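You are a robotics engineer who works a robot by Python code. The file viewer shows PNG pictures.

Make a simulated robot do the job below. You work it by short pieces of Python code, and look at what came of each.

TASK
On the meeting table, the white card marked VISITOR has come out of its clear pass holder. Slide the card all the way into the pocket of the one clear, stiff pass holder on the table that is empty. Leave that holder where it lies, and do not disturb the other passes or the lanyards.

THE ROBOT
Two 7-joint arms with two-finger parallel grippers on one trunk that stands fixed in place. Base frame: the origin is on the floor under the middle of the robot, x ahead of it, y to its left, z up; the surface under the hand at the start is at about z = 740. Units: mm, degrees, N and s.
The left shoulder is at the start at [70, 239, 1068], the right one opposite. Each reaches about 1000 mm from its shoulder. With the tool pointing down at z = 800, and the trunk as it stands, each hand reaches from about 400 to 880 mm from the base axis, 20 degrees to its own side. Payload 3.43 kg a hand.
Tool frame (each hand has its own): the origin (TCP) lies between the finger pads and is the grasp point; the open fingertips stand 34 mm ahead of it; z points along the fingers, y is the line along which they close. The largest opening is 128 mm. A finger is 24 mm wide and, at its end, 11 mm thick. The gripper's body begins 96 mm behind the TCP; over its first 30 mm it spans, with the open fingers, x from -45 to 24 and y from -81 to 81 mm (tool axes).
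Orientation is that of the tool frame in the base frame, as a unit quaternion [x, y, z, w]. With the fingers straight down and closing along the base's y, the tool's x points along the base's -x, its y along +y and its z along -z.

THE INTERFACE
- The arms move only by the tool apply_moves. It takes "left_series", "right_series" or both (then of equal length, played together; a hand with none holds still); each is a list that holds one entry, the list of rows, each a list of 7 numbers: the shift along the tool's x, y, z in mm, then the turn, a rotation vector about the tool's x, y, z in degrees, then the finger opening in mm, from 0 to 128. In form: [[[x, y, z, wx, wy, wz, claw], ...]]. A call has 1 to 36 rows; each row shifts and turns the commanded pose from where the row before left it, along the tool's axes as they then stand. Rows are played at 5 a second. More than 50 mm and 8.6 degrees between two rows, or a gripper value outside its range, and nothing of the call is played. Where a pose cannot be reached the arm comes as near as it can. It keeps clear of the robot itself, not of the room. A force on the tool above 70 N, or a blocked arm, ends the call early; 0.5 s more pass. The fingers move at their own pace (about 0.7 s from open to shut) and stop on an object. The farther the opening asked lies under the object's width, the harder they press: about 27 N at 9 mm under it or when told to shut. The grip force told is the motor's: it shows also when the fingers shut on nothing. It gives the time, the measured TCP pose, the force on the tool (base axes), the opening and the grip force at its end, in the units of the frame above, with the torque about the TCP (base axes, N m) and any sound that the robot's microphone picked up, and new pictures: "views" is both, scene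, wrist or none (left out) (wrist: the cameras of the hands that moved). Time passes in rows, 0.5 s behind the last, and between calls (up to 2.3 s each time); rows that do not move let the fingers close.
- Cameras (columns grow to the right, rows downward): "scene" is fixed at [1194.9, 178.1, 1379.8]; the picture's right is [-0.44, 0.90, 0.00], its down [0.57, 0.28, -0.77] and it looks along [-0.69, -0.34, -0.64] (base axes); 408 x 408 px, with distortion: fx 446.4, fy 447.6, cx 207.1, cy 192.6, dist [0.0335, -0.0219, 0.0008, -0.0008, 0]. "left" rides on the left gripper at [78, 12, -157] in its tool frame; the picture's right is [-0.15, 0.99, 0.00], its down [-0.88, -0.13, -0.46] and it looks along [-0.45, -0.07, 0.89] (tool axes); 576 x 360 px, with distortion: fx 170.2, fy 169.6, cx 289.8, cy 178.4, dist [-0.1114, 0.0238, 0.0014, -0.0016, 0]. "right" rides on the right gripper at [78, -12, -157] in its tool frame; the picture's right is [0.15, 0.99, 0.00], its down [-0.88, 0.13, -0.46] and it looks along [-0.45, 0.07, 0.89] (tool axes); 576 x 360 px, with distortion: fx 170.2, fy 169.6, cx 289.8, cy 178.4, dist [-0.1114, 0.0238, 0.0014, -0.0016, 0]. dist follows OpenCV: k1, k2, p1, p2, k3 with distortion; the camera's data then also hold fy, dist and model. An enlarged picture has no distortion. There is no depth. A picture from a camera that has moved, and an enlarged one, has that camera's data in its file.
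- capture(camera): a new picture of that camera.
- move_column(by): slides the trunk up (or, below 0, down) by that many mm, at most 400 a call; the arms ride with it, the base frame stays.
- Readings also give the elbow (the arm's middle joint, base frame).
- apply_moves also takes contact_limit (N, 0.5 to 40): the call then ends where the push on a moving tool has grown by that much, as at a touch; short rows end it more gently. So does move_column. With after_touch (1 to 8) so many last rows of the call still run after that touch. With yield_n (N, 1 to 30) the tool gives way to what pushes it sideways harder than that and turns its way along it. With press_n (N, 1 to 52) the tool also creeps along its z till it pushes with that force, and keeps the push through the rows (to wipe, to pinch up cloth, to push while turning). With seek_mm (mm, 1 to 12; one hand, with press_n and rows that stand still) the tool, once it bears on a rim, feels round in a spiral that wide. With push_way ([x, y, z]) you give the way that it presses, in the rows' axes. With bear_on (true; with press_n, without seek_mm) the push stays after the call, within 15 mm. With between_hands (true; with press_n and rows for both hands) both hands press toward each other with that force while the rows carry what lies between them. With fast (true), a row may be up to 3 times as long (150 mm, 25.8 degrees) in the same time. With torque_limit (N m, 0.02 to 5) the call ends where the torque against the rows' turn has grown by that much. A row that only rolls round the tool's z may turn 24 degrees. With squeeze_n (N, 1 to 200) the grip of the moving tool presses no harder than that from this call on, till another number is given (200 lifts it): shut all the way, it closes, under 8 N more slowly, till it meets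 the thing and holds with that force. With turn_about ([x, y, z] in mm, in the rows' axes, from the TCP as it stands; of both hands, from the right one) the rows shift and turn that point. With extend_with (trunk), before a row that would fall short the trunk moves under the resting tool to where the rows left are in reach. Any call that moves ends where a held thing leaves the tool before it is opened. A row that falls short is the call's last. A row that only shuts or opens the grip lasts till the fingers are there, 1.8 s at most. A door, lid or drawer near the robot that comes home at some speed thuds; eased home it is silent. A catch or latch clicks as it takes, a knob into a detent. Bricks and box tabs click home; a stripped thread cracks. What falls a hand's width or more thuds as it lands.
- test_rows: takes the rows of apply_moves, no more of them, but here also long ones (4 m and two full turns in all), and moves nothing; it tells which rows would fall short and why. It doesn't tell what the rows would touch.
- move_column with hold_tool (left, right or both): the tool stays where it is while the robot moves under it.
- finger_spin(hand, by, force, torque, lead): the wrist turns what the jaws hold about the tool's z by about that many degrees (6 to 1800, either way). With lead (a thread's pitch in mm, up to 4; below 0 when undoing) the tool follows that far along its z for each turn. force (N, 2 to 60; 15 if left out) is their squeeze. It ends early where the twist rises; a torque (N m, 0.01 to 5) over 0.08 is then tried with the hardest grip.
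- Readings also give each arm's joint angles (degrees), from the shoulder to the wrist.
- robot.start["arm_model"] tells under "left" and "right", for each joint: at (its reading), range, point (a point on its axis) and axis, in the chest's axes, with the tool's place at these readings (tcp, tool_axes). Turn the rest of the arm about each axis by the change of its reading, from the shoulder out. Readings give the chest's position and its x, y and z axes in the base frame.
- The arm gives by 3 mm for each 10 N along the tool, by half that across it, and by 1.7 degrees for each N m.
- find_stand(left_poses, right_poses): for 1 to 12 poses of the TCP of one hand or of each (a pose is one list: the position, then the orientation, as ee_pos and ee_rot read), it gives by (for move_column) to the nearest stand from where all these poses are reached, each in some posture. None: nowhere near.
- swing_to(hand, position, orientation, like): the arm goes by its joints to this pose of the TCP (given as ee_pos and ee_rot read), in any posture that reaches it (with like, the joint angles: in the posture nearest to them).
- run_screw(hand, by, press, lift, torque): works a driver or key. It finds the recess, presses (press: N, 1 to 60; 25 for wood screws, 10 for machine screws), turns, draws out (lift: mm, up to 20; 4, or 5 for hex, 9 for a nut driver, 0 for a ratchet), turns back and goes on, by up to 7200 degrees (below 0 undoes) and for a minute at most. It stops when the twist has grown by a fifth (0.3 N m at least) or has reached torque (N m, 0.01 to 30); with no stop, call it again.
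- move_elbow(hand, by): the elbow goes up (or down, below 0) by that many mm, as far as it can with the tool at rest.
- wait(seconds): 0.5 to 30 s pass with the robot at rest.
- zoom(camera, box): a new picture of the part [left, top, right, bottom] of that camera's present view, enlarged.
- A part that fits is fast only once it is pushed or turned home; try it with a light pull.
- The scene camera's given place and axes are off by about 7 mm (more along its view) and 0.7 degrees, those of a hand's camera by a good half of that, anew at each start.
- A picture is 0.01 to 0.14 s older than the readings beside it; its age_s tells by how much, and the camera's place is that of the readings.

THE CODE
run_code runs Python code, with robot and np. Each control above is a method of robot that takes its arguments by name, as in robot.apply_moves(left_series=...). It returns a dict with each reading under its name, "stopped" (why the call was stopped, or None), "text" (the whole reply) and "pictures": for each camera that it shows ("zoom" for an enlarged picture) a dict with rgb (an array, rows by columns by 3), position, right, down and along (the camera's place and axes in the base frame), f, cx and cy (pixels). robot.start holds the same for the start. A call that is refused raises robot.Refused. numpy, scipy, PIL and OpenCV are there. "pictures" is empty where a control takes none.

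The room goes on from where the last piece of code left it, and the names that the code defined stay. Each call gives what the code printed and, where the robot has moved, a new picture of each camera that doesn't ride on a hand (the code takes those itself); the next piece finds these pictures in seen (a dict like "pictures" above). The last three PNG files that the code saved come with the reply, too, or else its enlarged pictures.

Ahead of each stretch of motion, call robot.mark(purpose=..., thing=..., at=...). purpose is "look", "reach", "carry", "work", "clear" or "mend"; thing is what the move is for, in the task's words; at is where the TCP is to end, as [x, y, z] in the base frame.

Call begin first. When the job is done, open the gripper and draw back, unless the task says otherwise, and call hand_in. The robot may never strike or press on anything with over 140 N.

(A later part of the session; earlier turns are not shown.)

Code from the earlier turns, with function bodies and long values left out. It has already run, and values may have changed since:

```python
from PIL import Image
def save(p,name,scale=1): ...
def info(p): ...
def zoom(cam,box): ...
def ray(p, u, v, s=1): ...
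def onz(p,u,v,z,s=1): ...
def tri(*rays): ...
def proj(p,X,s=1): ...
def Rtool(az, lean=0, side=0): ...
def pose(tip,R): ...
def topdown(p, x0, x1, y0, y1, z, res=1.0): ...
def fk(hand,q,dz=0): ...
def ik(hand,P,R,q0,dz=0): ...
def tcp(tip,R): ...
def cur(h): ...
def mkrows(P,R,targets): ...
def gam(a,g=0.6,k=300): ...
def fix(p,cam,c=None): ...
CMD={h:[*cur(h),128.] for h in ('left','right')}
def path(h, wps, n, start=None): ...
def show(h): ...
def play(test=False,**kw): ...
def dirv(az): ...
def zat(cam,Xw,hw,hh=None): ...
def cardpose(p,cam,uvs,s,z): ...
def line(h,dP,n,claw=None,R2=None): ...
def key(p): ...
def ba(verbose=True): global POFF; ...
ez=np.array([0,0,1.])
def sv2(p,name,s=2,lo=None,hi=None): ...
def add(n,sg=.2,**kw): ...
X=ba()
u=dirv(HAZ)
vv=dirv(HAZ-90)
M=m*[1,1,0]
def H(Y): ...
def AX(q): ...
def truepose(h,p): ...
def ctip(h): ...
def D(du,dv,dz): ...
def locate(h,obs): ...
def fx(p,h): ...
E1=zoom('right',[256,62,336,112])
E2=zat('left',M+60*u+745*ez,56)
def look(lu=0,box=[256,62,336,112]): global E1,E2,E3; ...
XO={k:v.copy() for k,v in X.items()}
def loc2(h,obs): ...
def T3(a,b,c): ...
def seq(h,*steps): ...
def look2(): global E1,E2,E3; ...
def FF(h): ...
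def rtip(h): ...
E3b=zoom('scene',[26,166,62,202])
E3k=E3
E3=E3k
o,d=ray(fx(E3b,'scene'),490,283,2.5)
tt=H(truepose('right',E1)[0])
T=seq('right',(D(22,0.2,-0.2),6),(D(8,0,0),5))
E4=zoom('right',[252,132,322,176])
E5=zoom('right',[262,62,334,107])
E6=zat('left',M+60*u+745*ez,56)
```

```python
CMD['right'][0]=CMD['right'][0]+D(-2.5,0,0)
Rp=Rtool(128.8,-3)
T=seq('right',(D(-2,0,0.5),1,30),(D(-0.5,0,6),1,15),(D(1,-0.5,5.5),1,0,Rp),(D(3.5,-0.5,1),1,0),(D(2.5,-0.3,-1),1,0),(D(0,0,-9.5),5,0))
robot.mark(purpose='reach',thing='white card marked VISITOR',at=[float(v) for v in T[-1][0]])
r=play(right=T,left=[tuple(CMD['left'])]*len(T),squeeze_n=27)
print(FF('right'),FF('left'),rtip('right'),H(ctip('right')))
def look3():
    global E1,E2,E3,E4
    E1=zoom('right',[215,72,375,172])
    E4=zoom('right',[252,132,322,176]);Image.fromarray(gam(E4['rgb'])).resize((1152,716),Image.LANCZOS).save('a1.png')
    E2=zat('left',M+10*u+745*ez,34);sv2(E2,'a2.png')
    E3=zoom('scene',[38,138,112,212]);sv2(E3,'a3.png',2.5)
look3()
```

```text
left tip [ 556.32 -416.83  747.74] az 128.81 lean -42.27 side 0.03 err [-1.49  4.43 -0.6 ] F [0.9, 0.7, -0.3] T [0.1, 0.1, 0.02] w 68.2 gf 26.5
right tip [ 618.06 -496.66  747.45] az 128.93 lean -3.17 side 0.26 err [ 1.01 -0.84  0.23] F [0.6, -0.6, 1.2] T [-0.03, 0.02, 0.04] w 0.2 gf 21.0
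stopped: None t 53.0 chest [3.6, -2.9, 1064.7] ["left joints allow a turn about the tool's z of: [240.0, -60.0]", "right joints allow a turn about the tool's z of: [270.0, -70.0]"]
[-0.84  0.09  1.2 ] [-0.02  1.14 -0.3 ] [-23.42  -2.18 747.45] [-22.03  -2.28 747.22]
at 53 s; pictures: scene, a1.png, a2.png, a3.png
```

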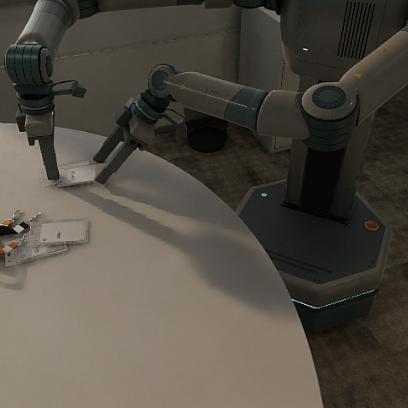

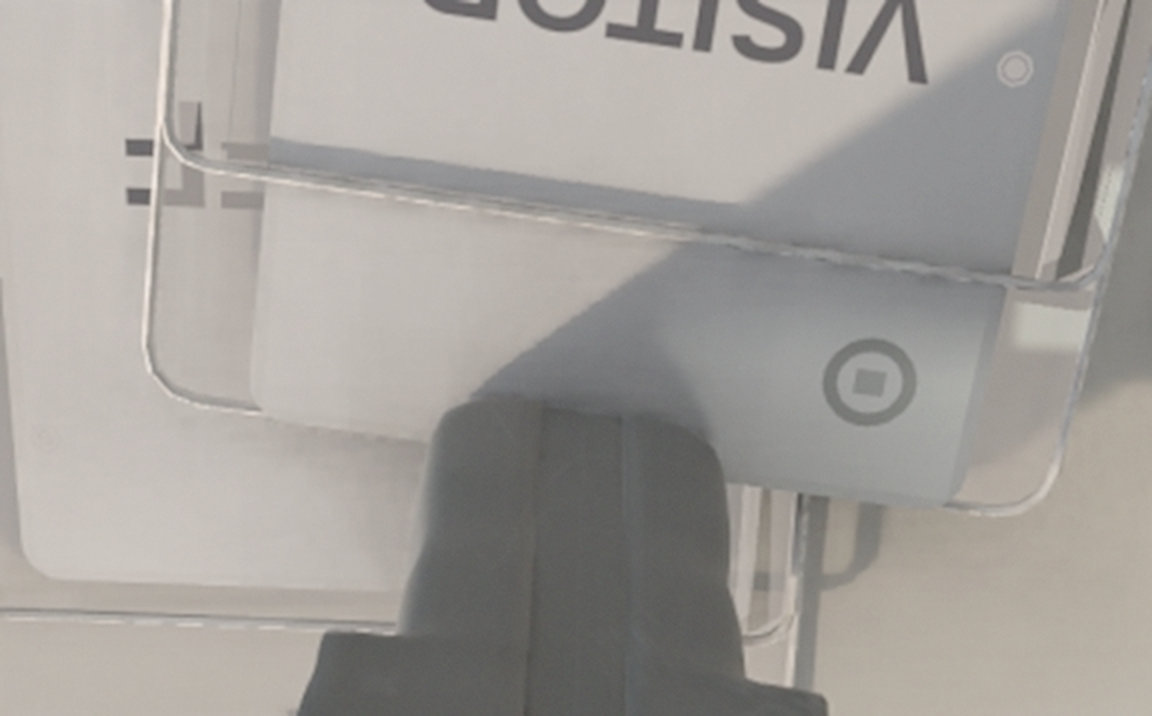

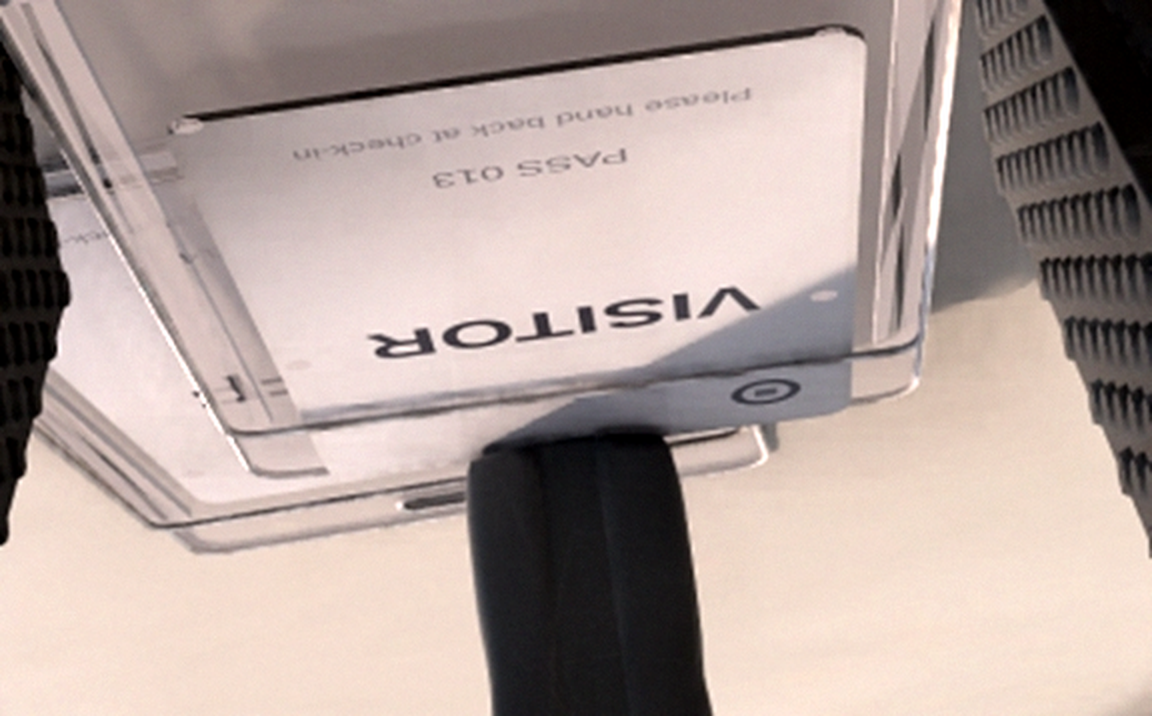

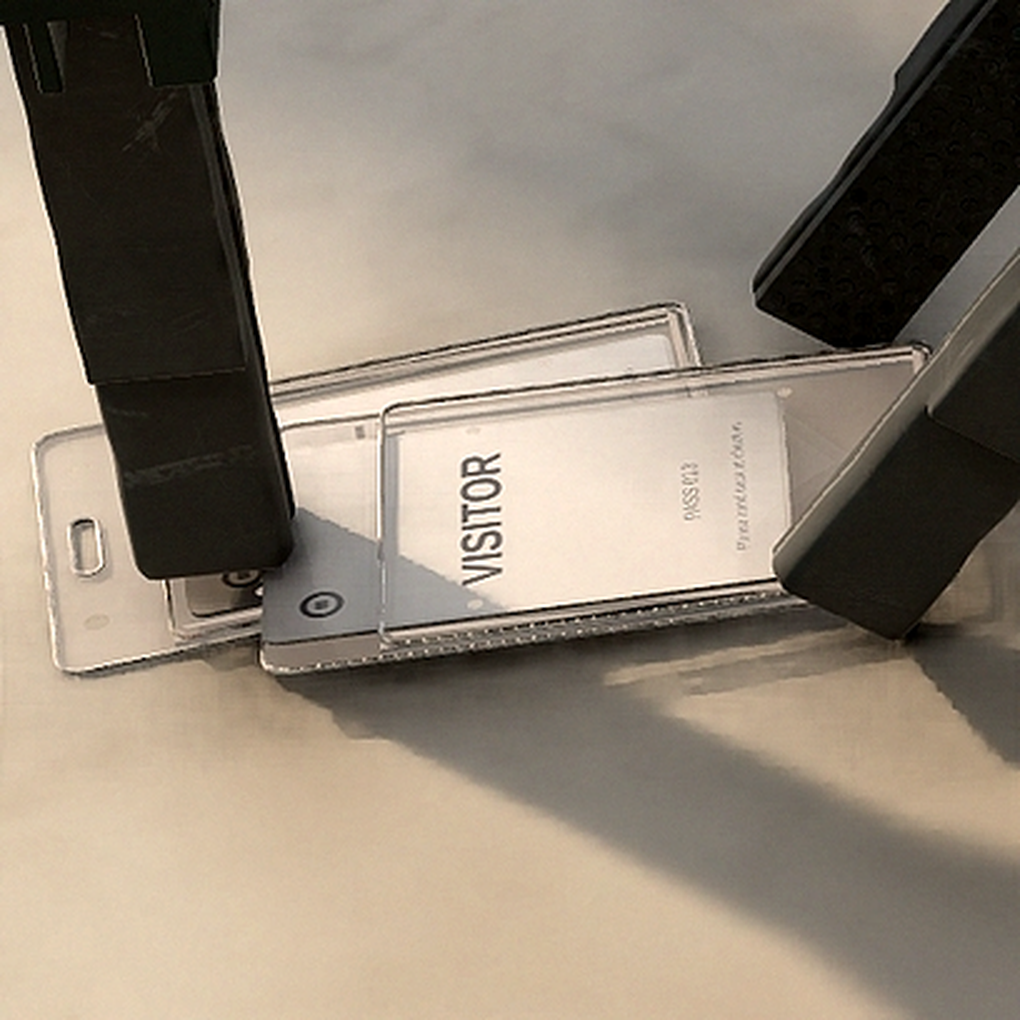

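```python
T=seq('right',(D(0.5,0,-3),2),(D(0,0,0),3),(D(14,0,0),7))
robot.mark(purpose='work',thing='white card marked VISITOR into the pass holder',at=[float(v) for v in M-9*u-2*vv+778*ez])
r=play(right=T,press_n=24);show('left')
print(FF('right'),FF('left'),rtip('right'),H(ctip('right')))
look3()
```

```text
right tip [ 613.58 -488.24  745.18] az 128.76 lean -3.95 side -0.24 err [ 5.11 -3.53  0.93] F [6.4, -9.2, 24.1] T [-0.17, -0.1, 0.01] w 0.2 gf 21.0
stopped: None t 56.1 chest [2.9, -1.8, 1064.9] ["right joints allow a turn about the tool's z of: [270.0, -70.0]"]
left tip [ 553.96 -417.04  748.45] az 129.25 lean -42.30 side 0.03 err [-3.99  4.13  0.1 ] F [-1.3, 5.6, 0.8] T [0.02, 0.11, 0.15] w 68.2 gf 26.9
[-11.18  -0.79  24.1 ] [5.18 2.5  0.8 ] [-14.05  -0.38 745.18] [ -7.53  -2.28 744.22]
at 56 s; pictures: scene, a1.png, a2.png, a3.png
```

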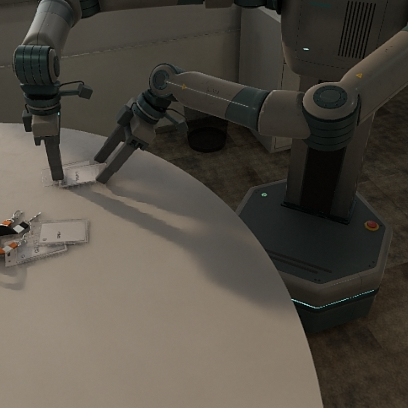

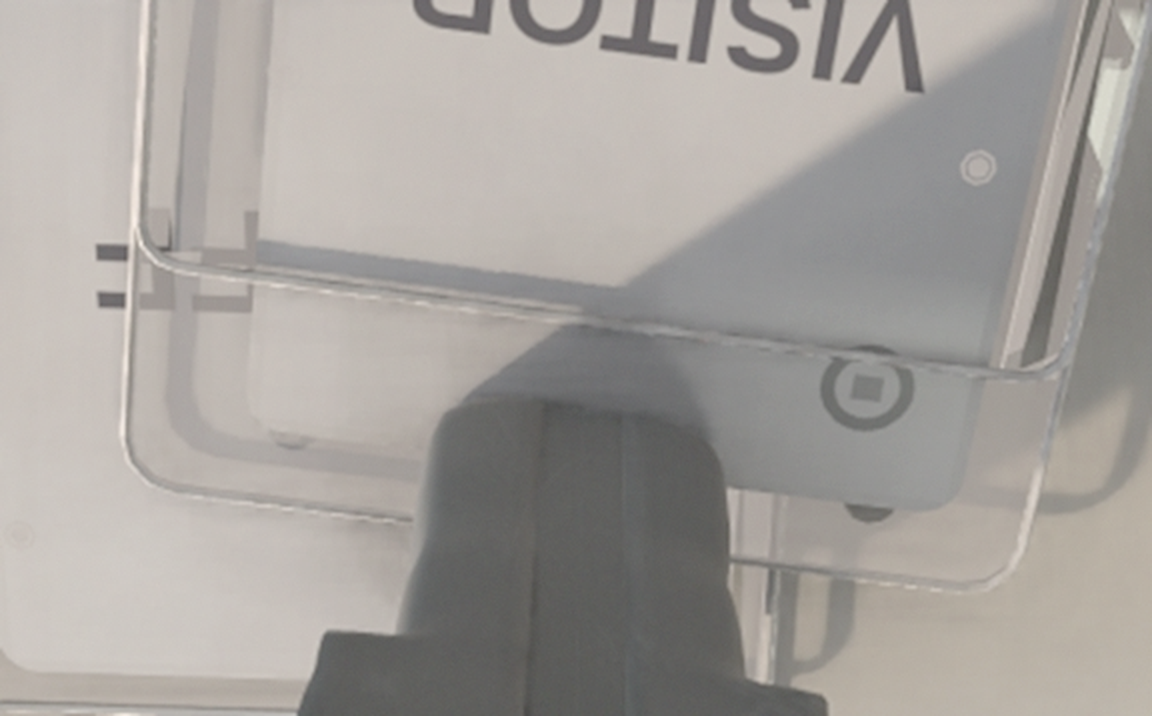

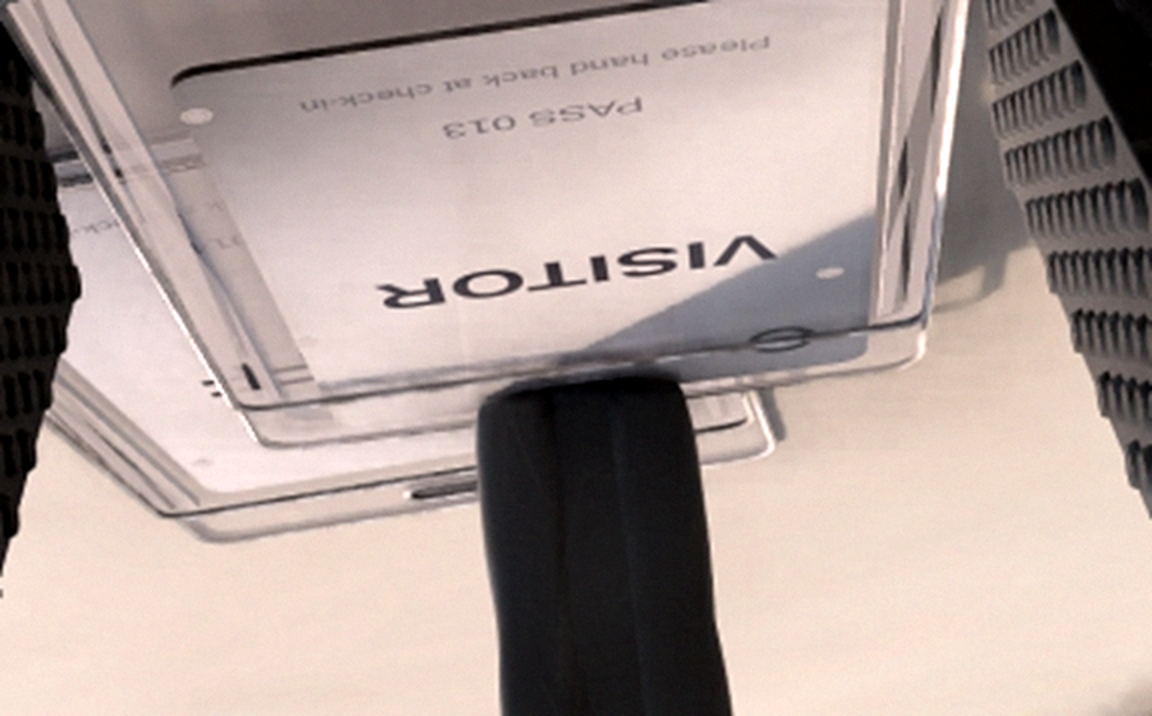

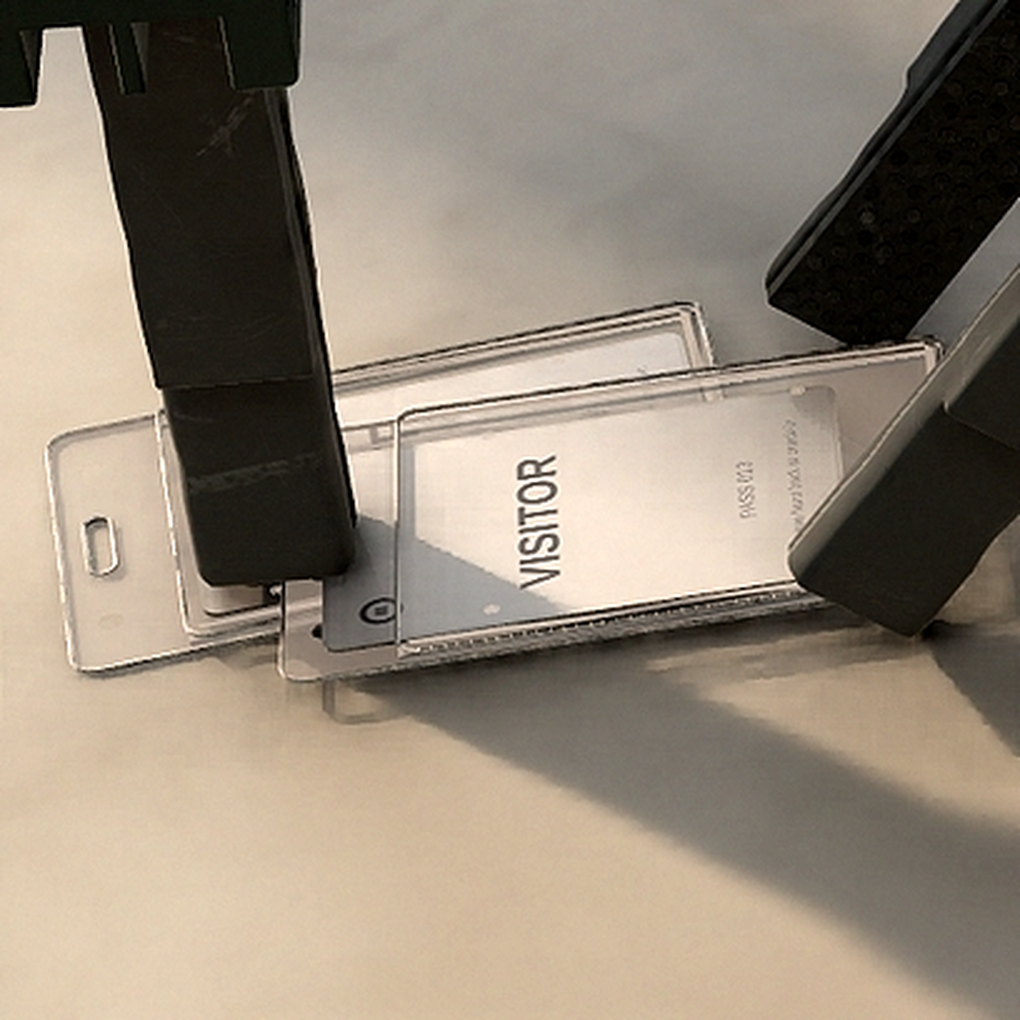

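```python
CMD['right'][0]=CMD['right'][0]+D(-0.35,0,-6.5)
Rp=Rtool(128.8,-1.5)
T=seq('right',(D(-4.5,0,4),2,0),(D(-1,0.5,6),2,0),(D(-7.5,1.5,0),3,19,Rp))
robot.mark(purpose='reach',thing='white card marked VISITOR',at=[float(v) for v in T[-1][0]-3*ez])
r=play(right=T);show('left')
print(FF('right'),FF('left'),rtip('right'),H(ctip('right')))
look3()
```

```text
right tip [ 618.33 -493.53  744.71] az 128.82 lean -1.38 side -0.03 err [ 0.41 -0.1  -3.01] F [-1.4, 0.5, 6.2] T [0.07, 0.1, 0.02] w 19.0 gf 0.0
stopped: None t 57.9 chest [3.5, -2.5, 1065.3] ["right joints allow a turn about the tool's z of: [270.0, -70.0]"]
left tip [ 557.44 -417.99  748.22] az 129.03 lean -42.72 side 0.14 err [-0.49  3.43 -0.3 ] F [1.8, -2.4, -0.1] T [-0.08, -0.01, 0.08] w 68.2 gf 27.0
[ 1.27 -0.78  6.2 ] [-3.  -0.1 -0.1] [-21.15  -0.   744.71] [-20.88  -0.28 747.72]
at 58 s; pictures: scene, a1.png, a2.png, a3.png
```

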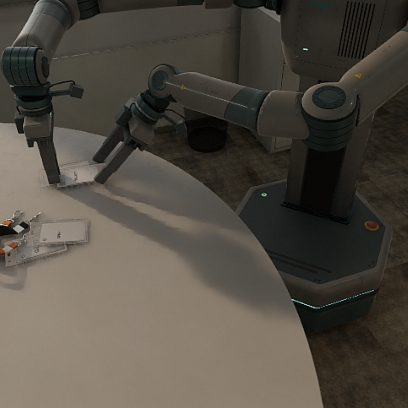

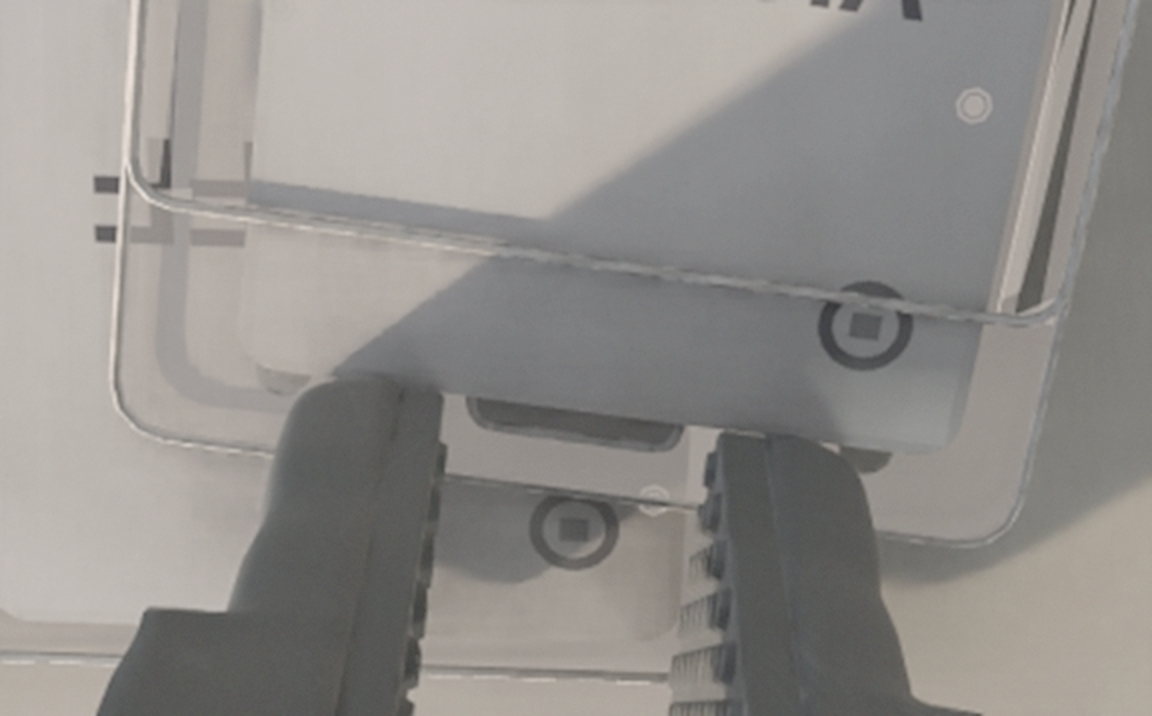

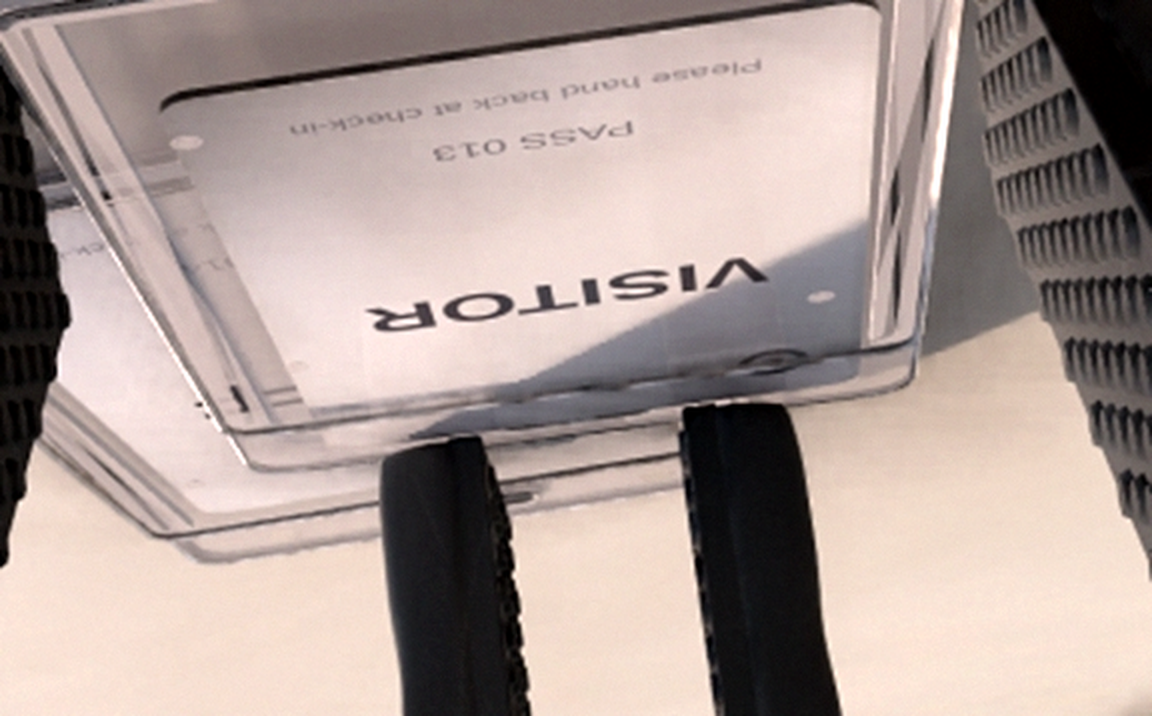

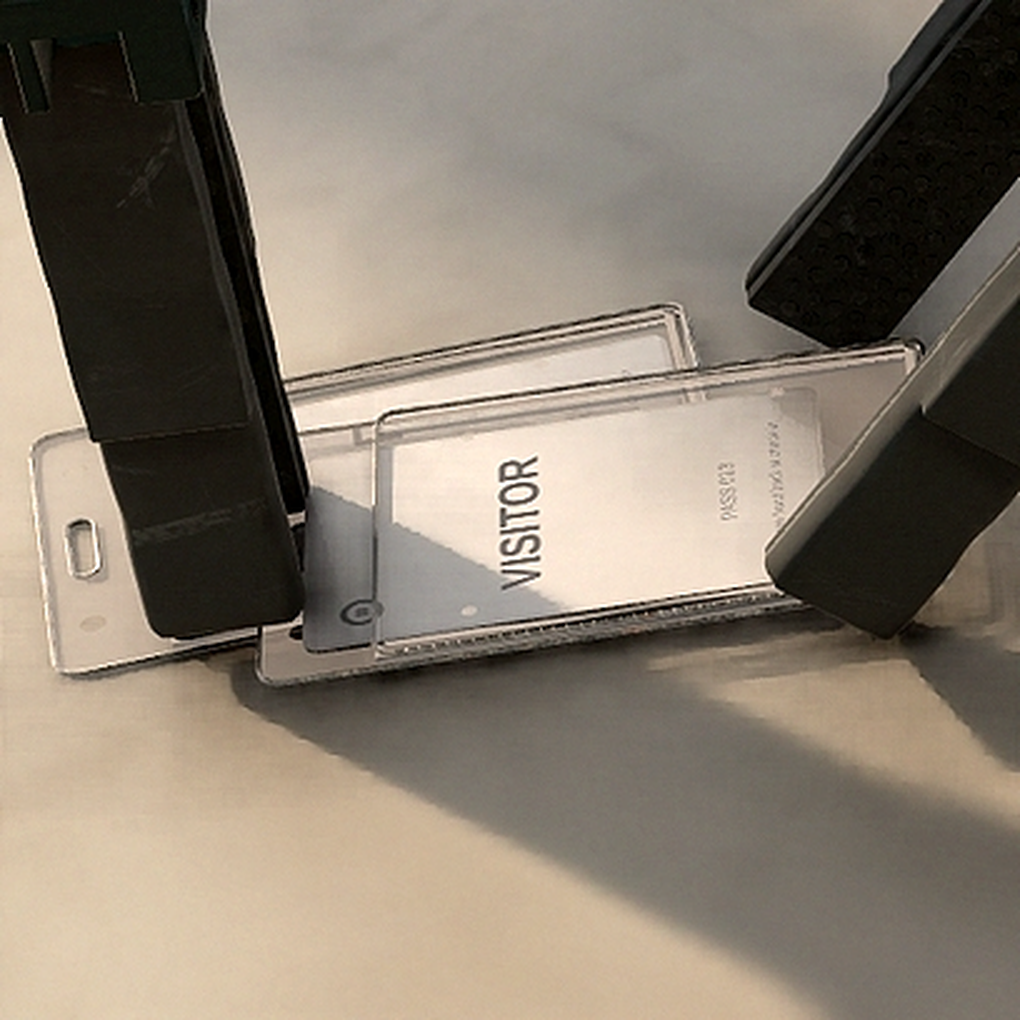

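```python
F1=zoom('right',[266,146,310,173.5]);Image.fromarray(gam(F1['rgb'])).resize((1152,716),Image.LANCZOS).save('a1.png')
F2=zat('left',M-10*u+745*ez,16);sv2(F2,'a2.png')
F3=zoom('scene',[50,168,72,190]);sv2(F3,'a3.png',2.5)
```

```text
at 58 s; pictures: a1.png, a2.png, a3.png
```

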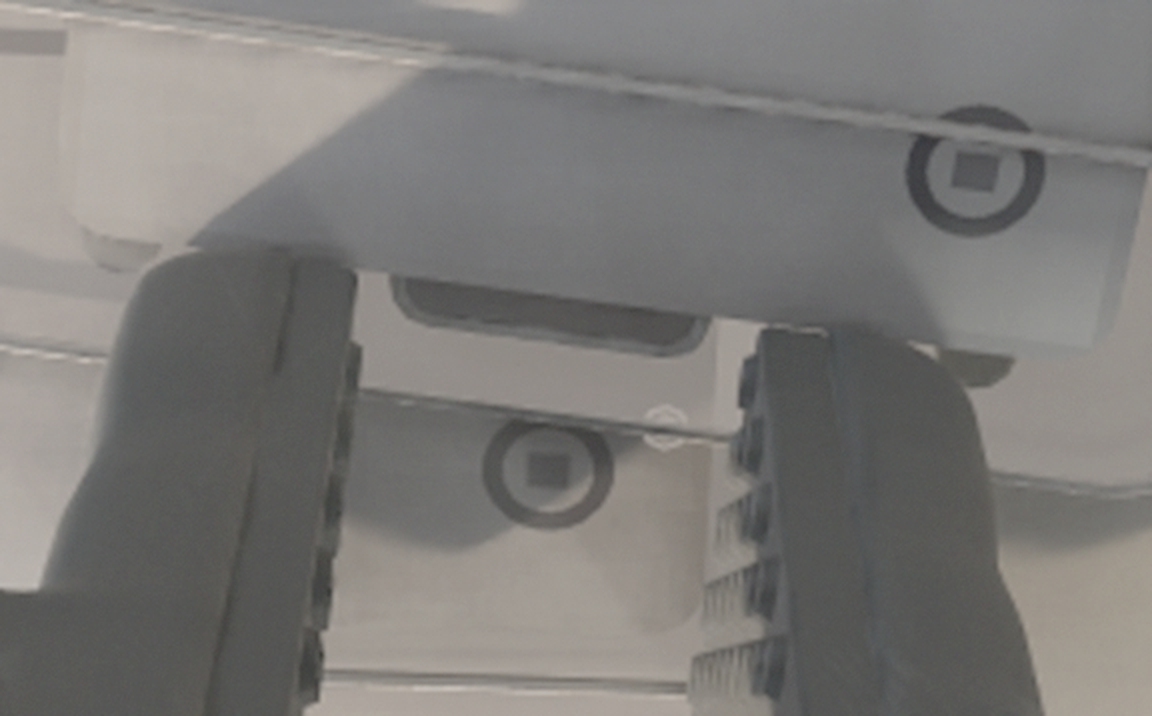

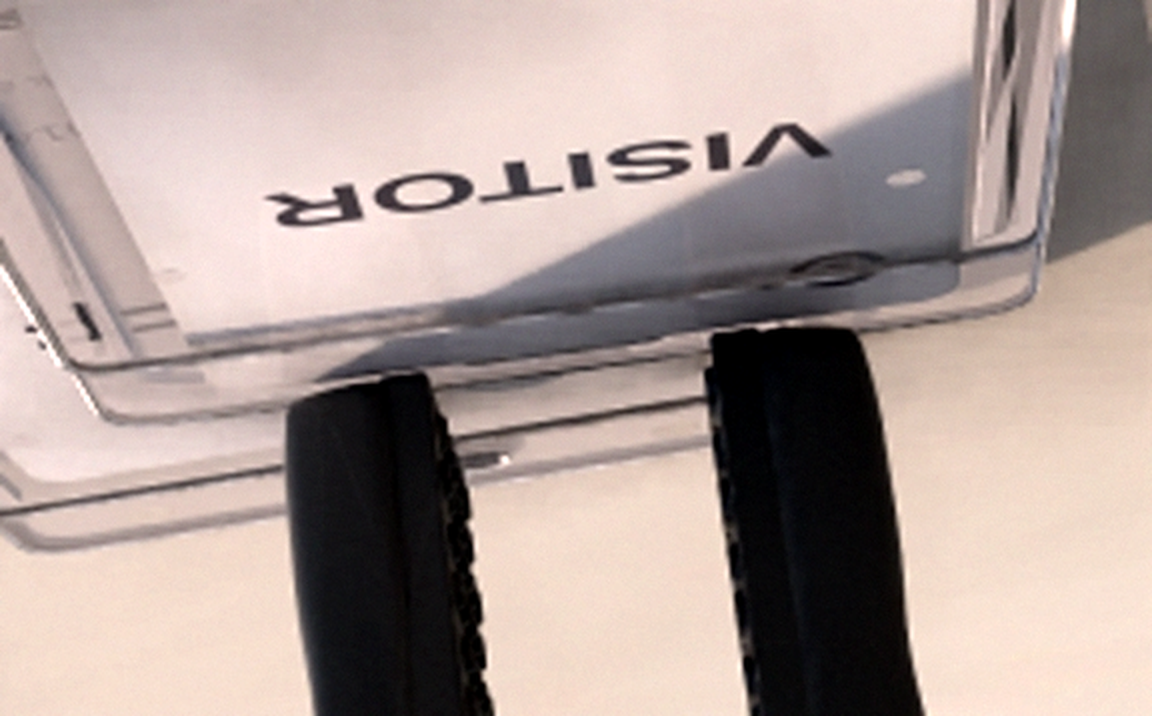

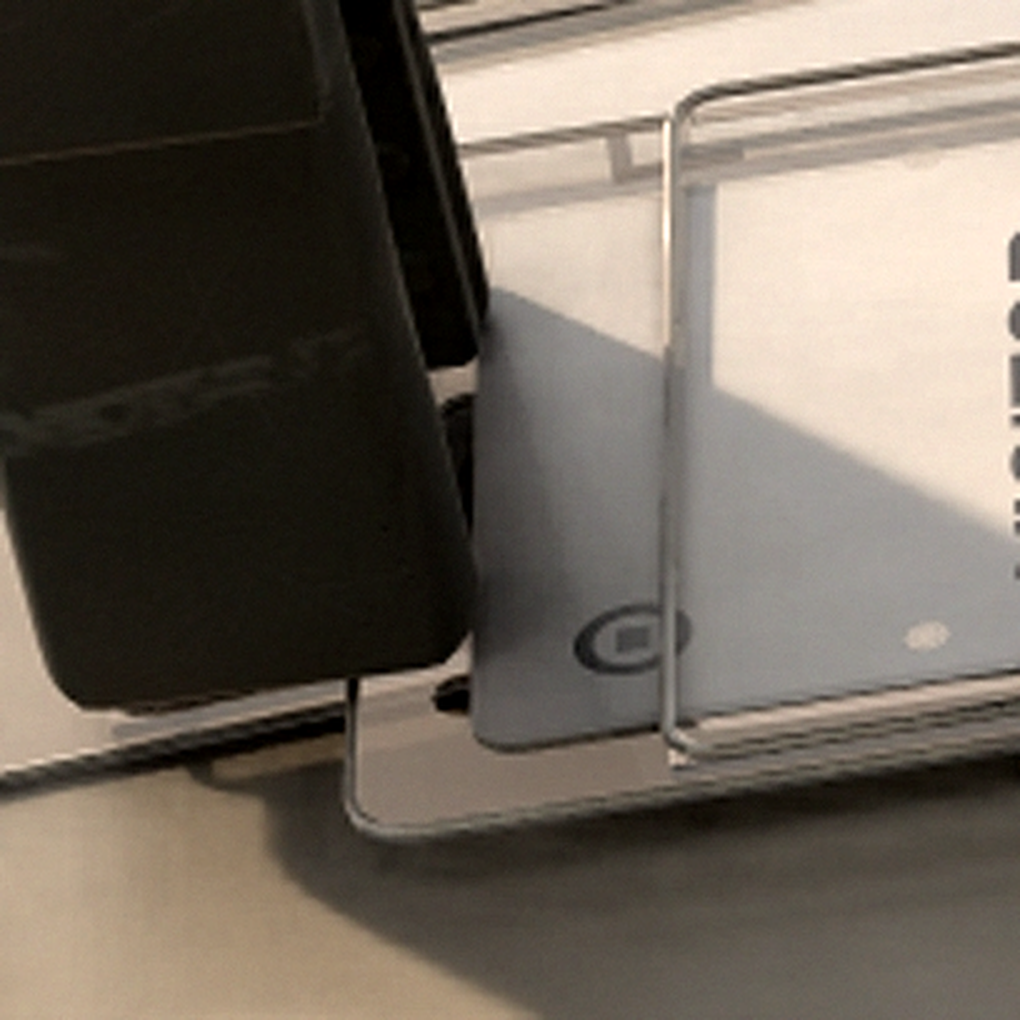

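```python
CMD['right'][0]=CMD['right'][0]+D(0,0,-4.9)
T=seq('right',(D(0,0,2.5),1),(D(-2,0,0.3),1),(D(0,0,-3),3))
r=play(right=T);show('left')
print(FF('right'),FF('left'),rtip('right'),H(ctip('right')))
def look4():
    global F1,F2,F3
    F1=zoom('right',[252,132,322,176]);Image.fromarray(gam(F1['rgb'])).resize((1152,716),Image.LANCZOS).save('a1.png')
    F2=zat('left',M-10*u+745*ez,16);sv2(F2,'a2.png')
    F3=zoom('scene',[38,138,112,212]);sv2(F3,'a3.png',2.5)
look4()
```

```text
right tip [ 620.86 -496.12  744.11] az 128.92 lean -1.54 side 0.03 err [ 1.66 -1.04  1.49] F [-0.4, 0.4, 1.4] T [-0.01, -0.01, 0.0] w 18.7 gf 0.1
stopped: None t 59.1 chest [3.7, -2.5, 1065.3] ["right joints allow a turn about the tool's z of: [270.0, -60.0]"]
left tip [ 556.34 -418.09  748.32] az 129.03 lean -42.72 side 0.14 err [-1.59  3.33 -0.2 ] F [-0.1, 0.0, 0.5] T [-0.06, 0.05, -0.03] w 68.2 gf 26.6
[ 0.56 -0.06  1.4 ] [ 0.06 -0.08  0.5 ] [-24.76   0.34 744.11] [-22.88  -0.28 742.62]
at 59 s; pictures: scene, a1.png, a2.png, a3.png
```

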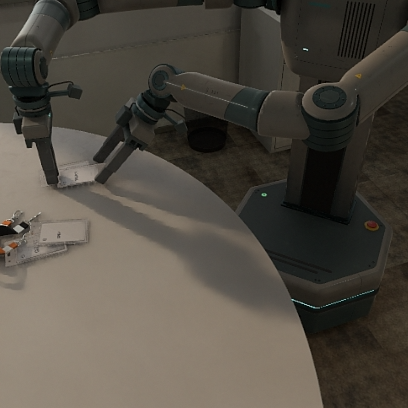

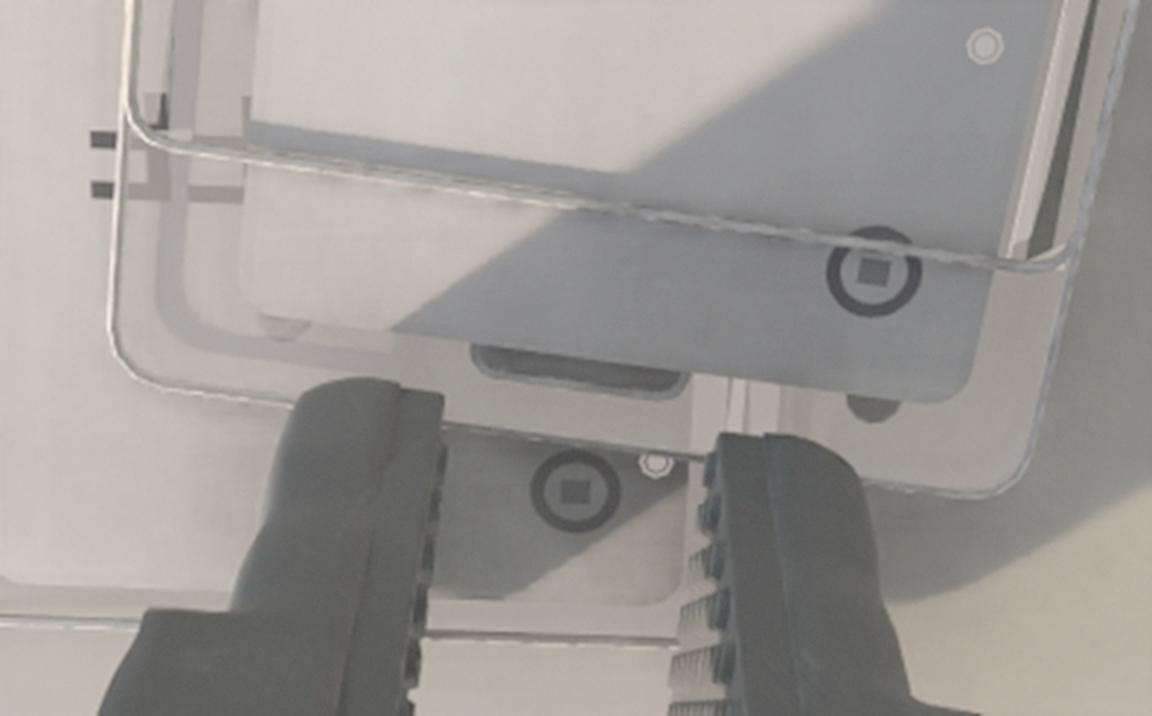

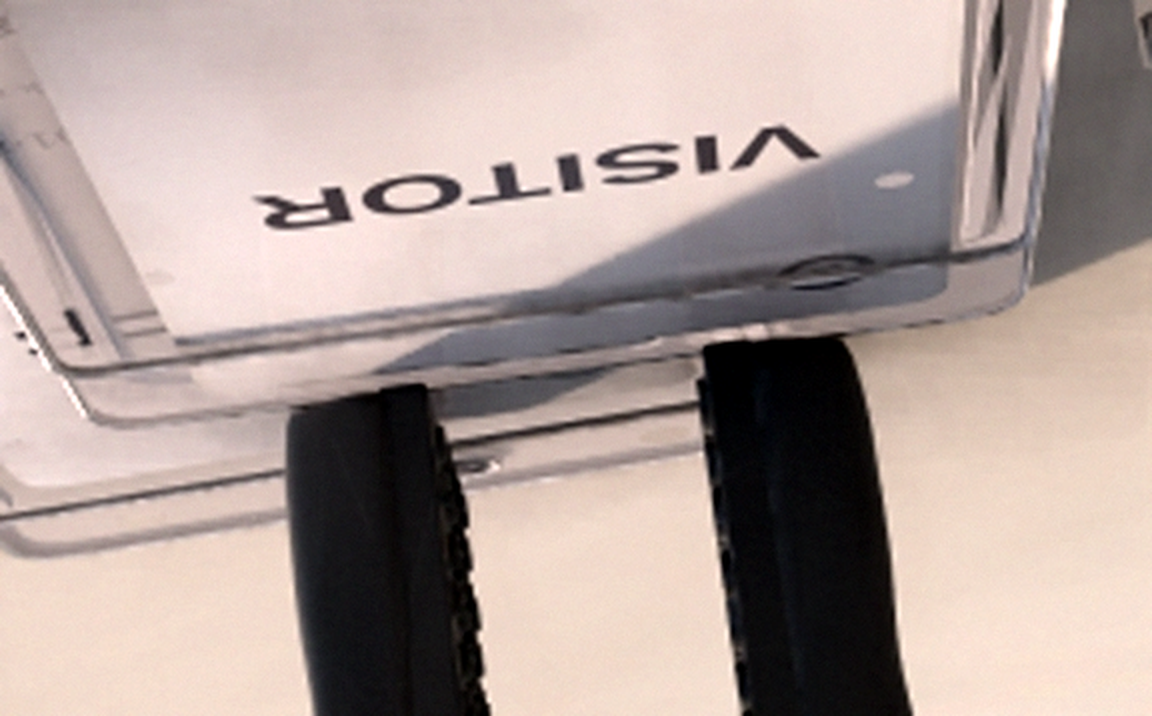

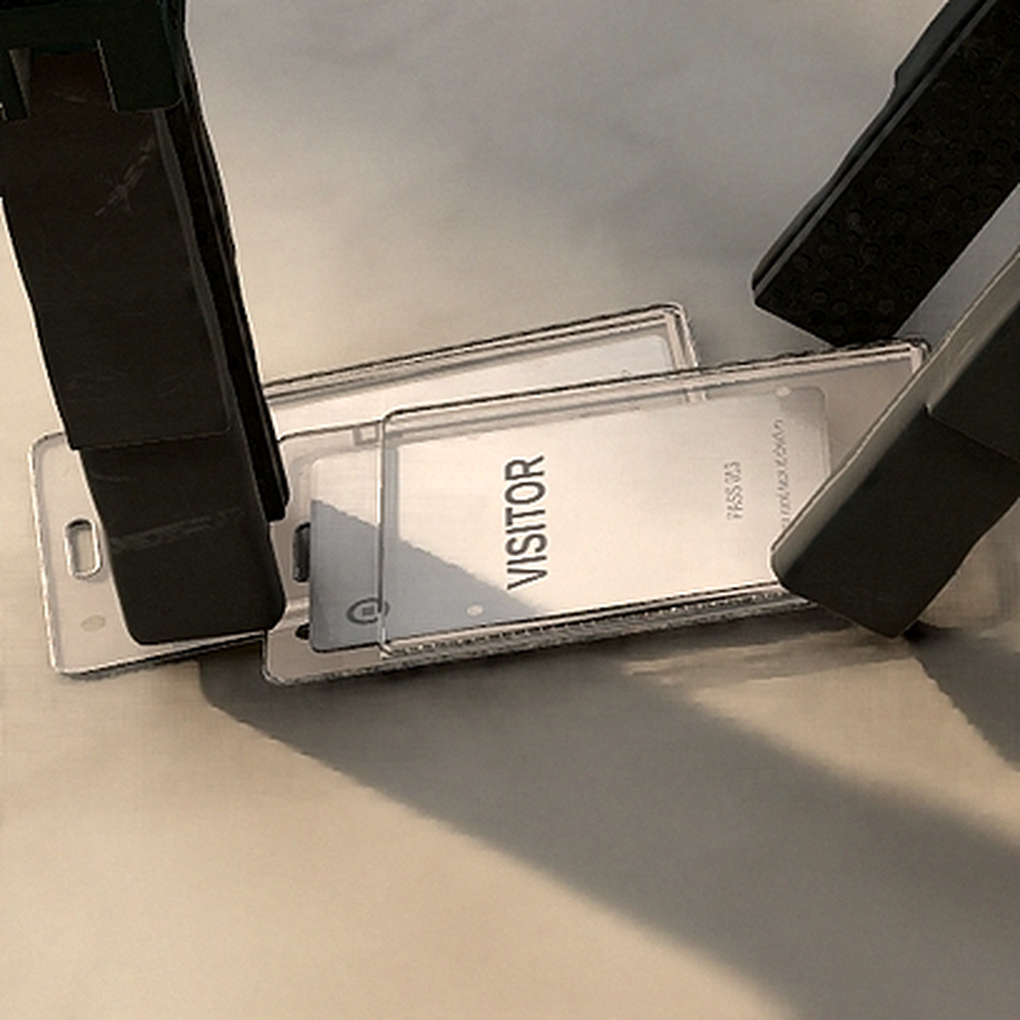

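```python
T=seq('right',(D(22.5,-0.6,0),11))
robot.mark(purpose='work',thing='white card marked VISITOR into the pass holder',at=[float(v) for v in M-7*u+778*ez])
r=play(right=T,press_n=4);show('left')
print(FF('right'),FF('left'),rtip('right'),H(ctip('right')))
look4()
F2=zoom('right',[215,62,390,172]);sv2(F2,'a2.png')
```

```text
right tip [ 607.71 -482.49  744.62] az 128.82 lean -2.15 side -0.01 err [ 2.84 -4.28  1.99] F [6.1, -7.6, 5.5] T [-0.22, -0.13, 0.01] w 19.0 gf 0.1
stopped: None t 61.9 chest [3.3, -2.4, 1065.3] ["right joints allow a turn about the tool's z of: [270.0, -70.0]"]
left tip [ 554.05 -415.63  749.03] az 128.87 lean -41.99 side 0.04 err [-3.69  5.53  0.8 ] F [-6.4, 6.8, 0.1] T [0.15, 0.17, -0.03] w 68.2 gf 26.6
[-9.75 -0.02  5.5 ] [ 9.31 -0.72  0.1 ] [ -5.89  -1.34 744.62] [ -0.38  -0.88 742.62]
at 62 s; pictures: scene, a1.png, a3.png, a2.png
```

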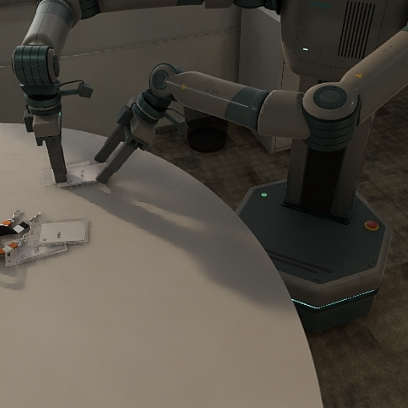

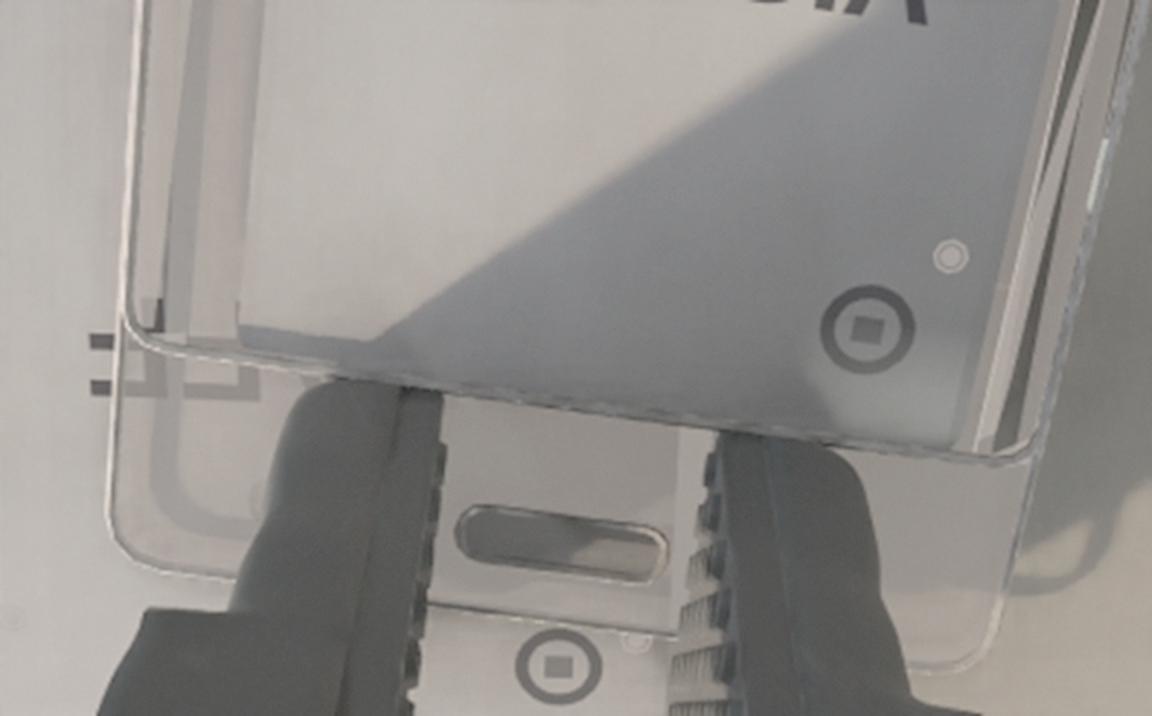

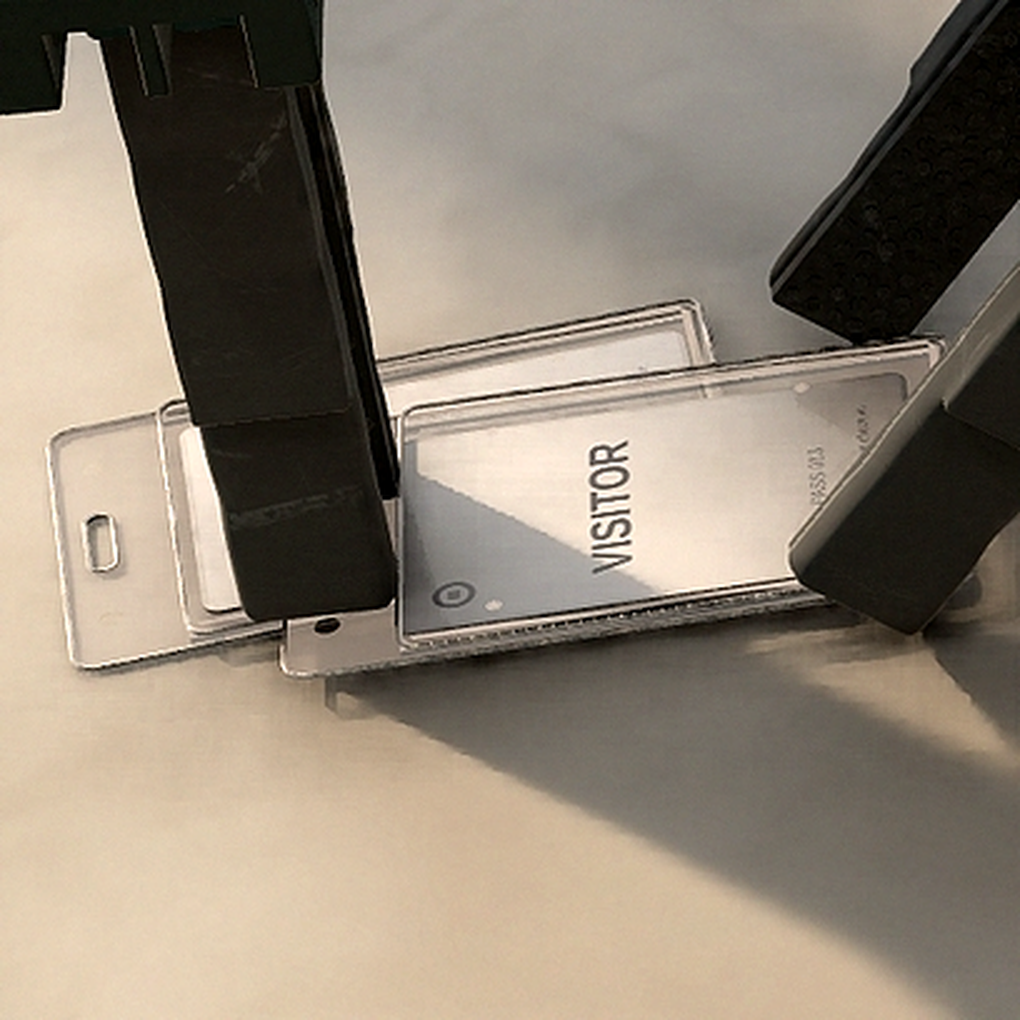

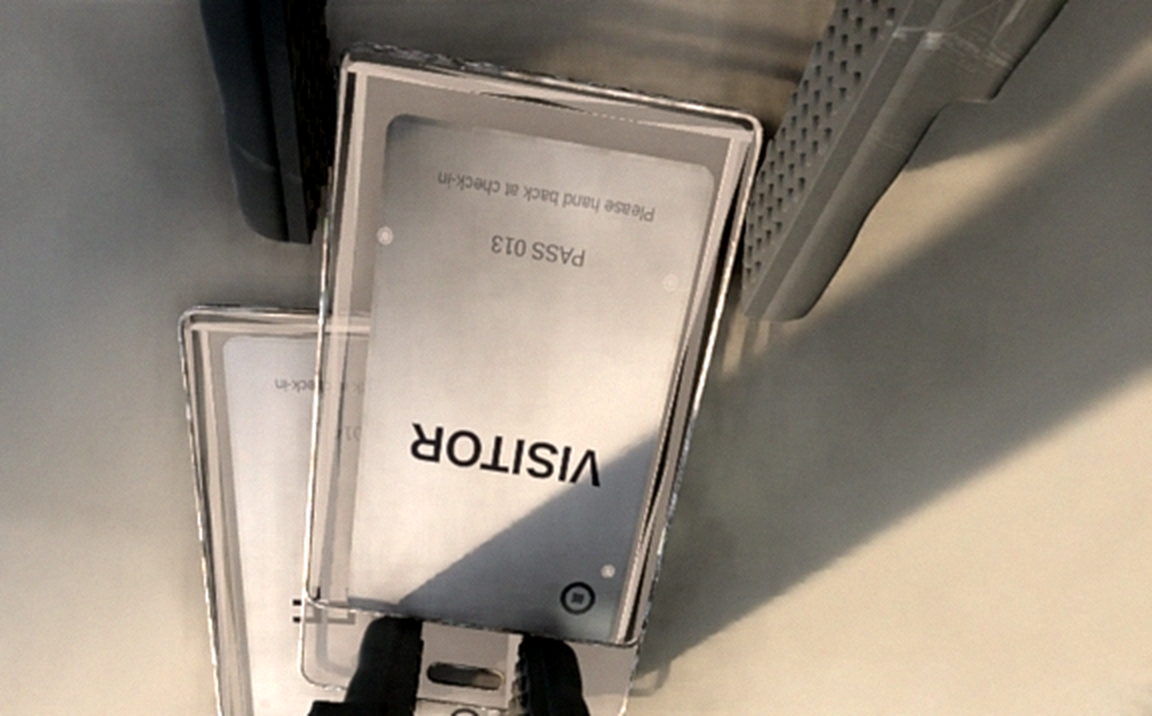

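```python
G0=zoom('right',[290,142,322,162]);Image.fromarray(gam(G0['rgb'])).resize((1152,716),Image.LANCZOS).save('g0.png')
T=seq('right',(D(3.2,0,0),3,None,Rtool(128.8,-0.8)))
r=play(right=T,press_n=3);show('left')
print(FF('right'),FF('left'),rtip('right'),H(ctip('right')))
G1=zoom('right',[290,142,322,162]);Image.fromarray(gam(G1['rgb'])).resize((1152,716),Image.LANCZOS).save('g1.png')
F3=zoom('scene',[38,138,112,212]);sv2(F3,'a3.png',2.5)
```

```text
right tip [ 605.58 -481.43  744.62] az 128.56 lean -1.95 side 0.08 err [ 2.59 -5.45  1.98] F [9.1, -11.0, 2.0] T [-0.33, -0.32, 0.04] w 19.0 gf 0.0
stopped: None t 63.0 chest [3.6, -2.6, 1065.2] ["right joints allow a turn about the tool's z of: [270.0, -70.0]"]
left tip [ 554.2  -415.5   748.18] az 128.95 lean -41.86 side 0.10 err [-3.49  5.63 -0.  ] F [-7.7, 9.5, 0.0] T [0.18, 0.22, -0.05] w 68.2 gf 27.0
[-14.28   0.18   2.  ] [12.23 -0.03  0.  ] [ -3.73  -2.34 744.62] [  2.82  -0.88 742.62]
at 63 s; pictures: scene, g0.png, g1.png, a3.png
```

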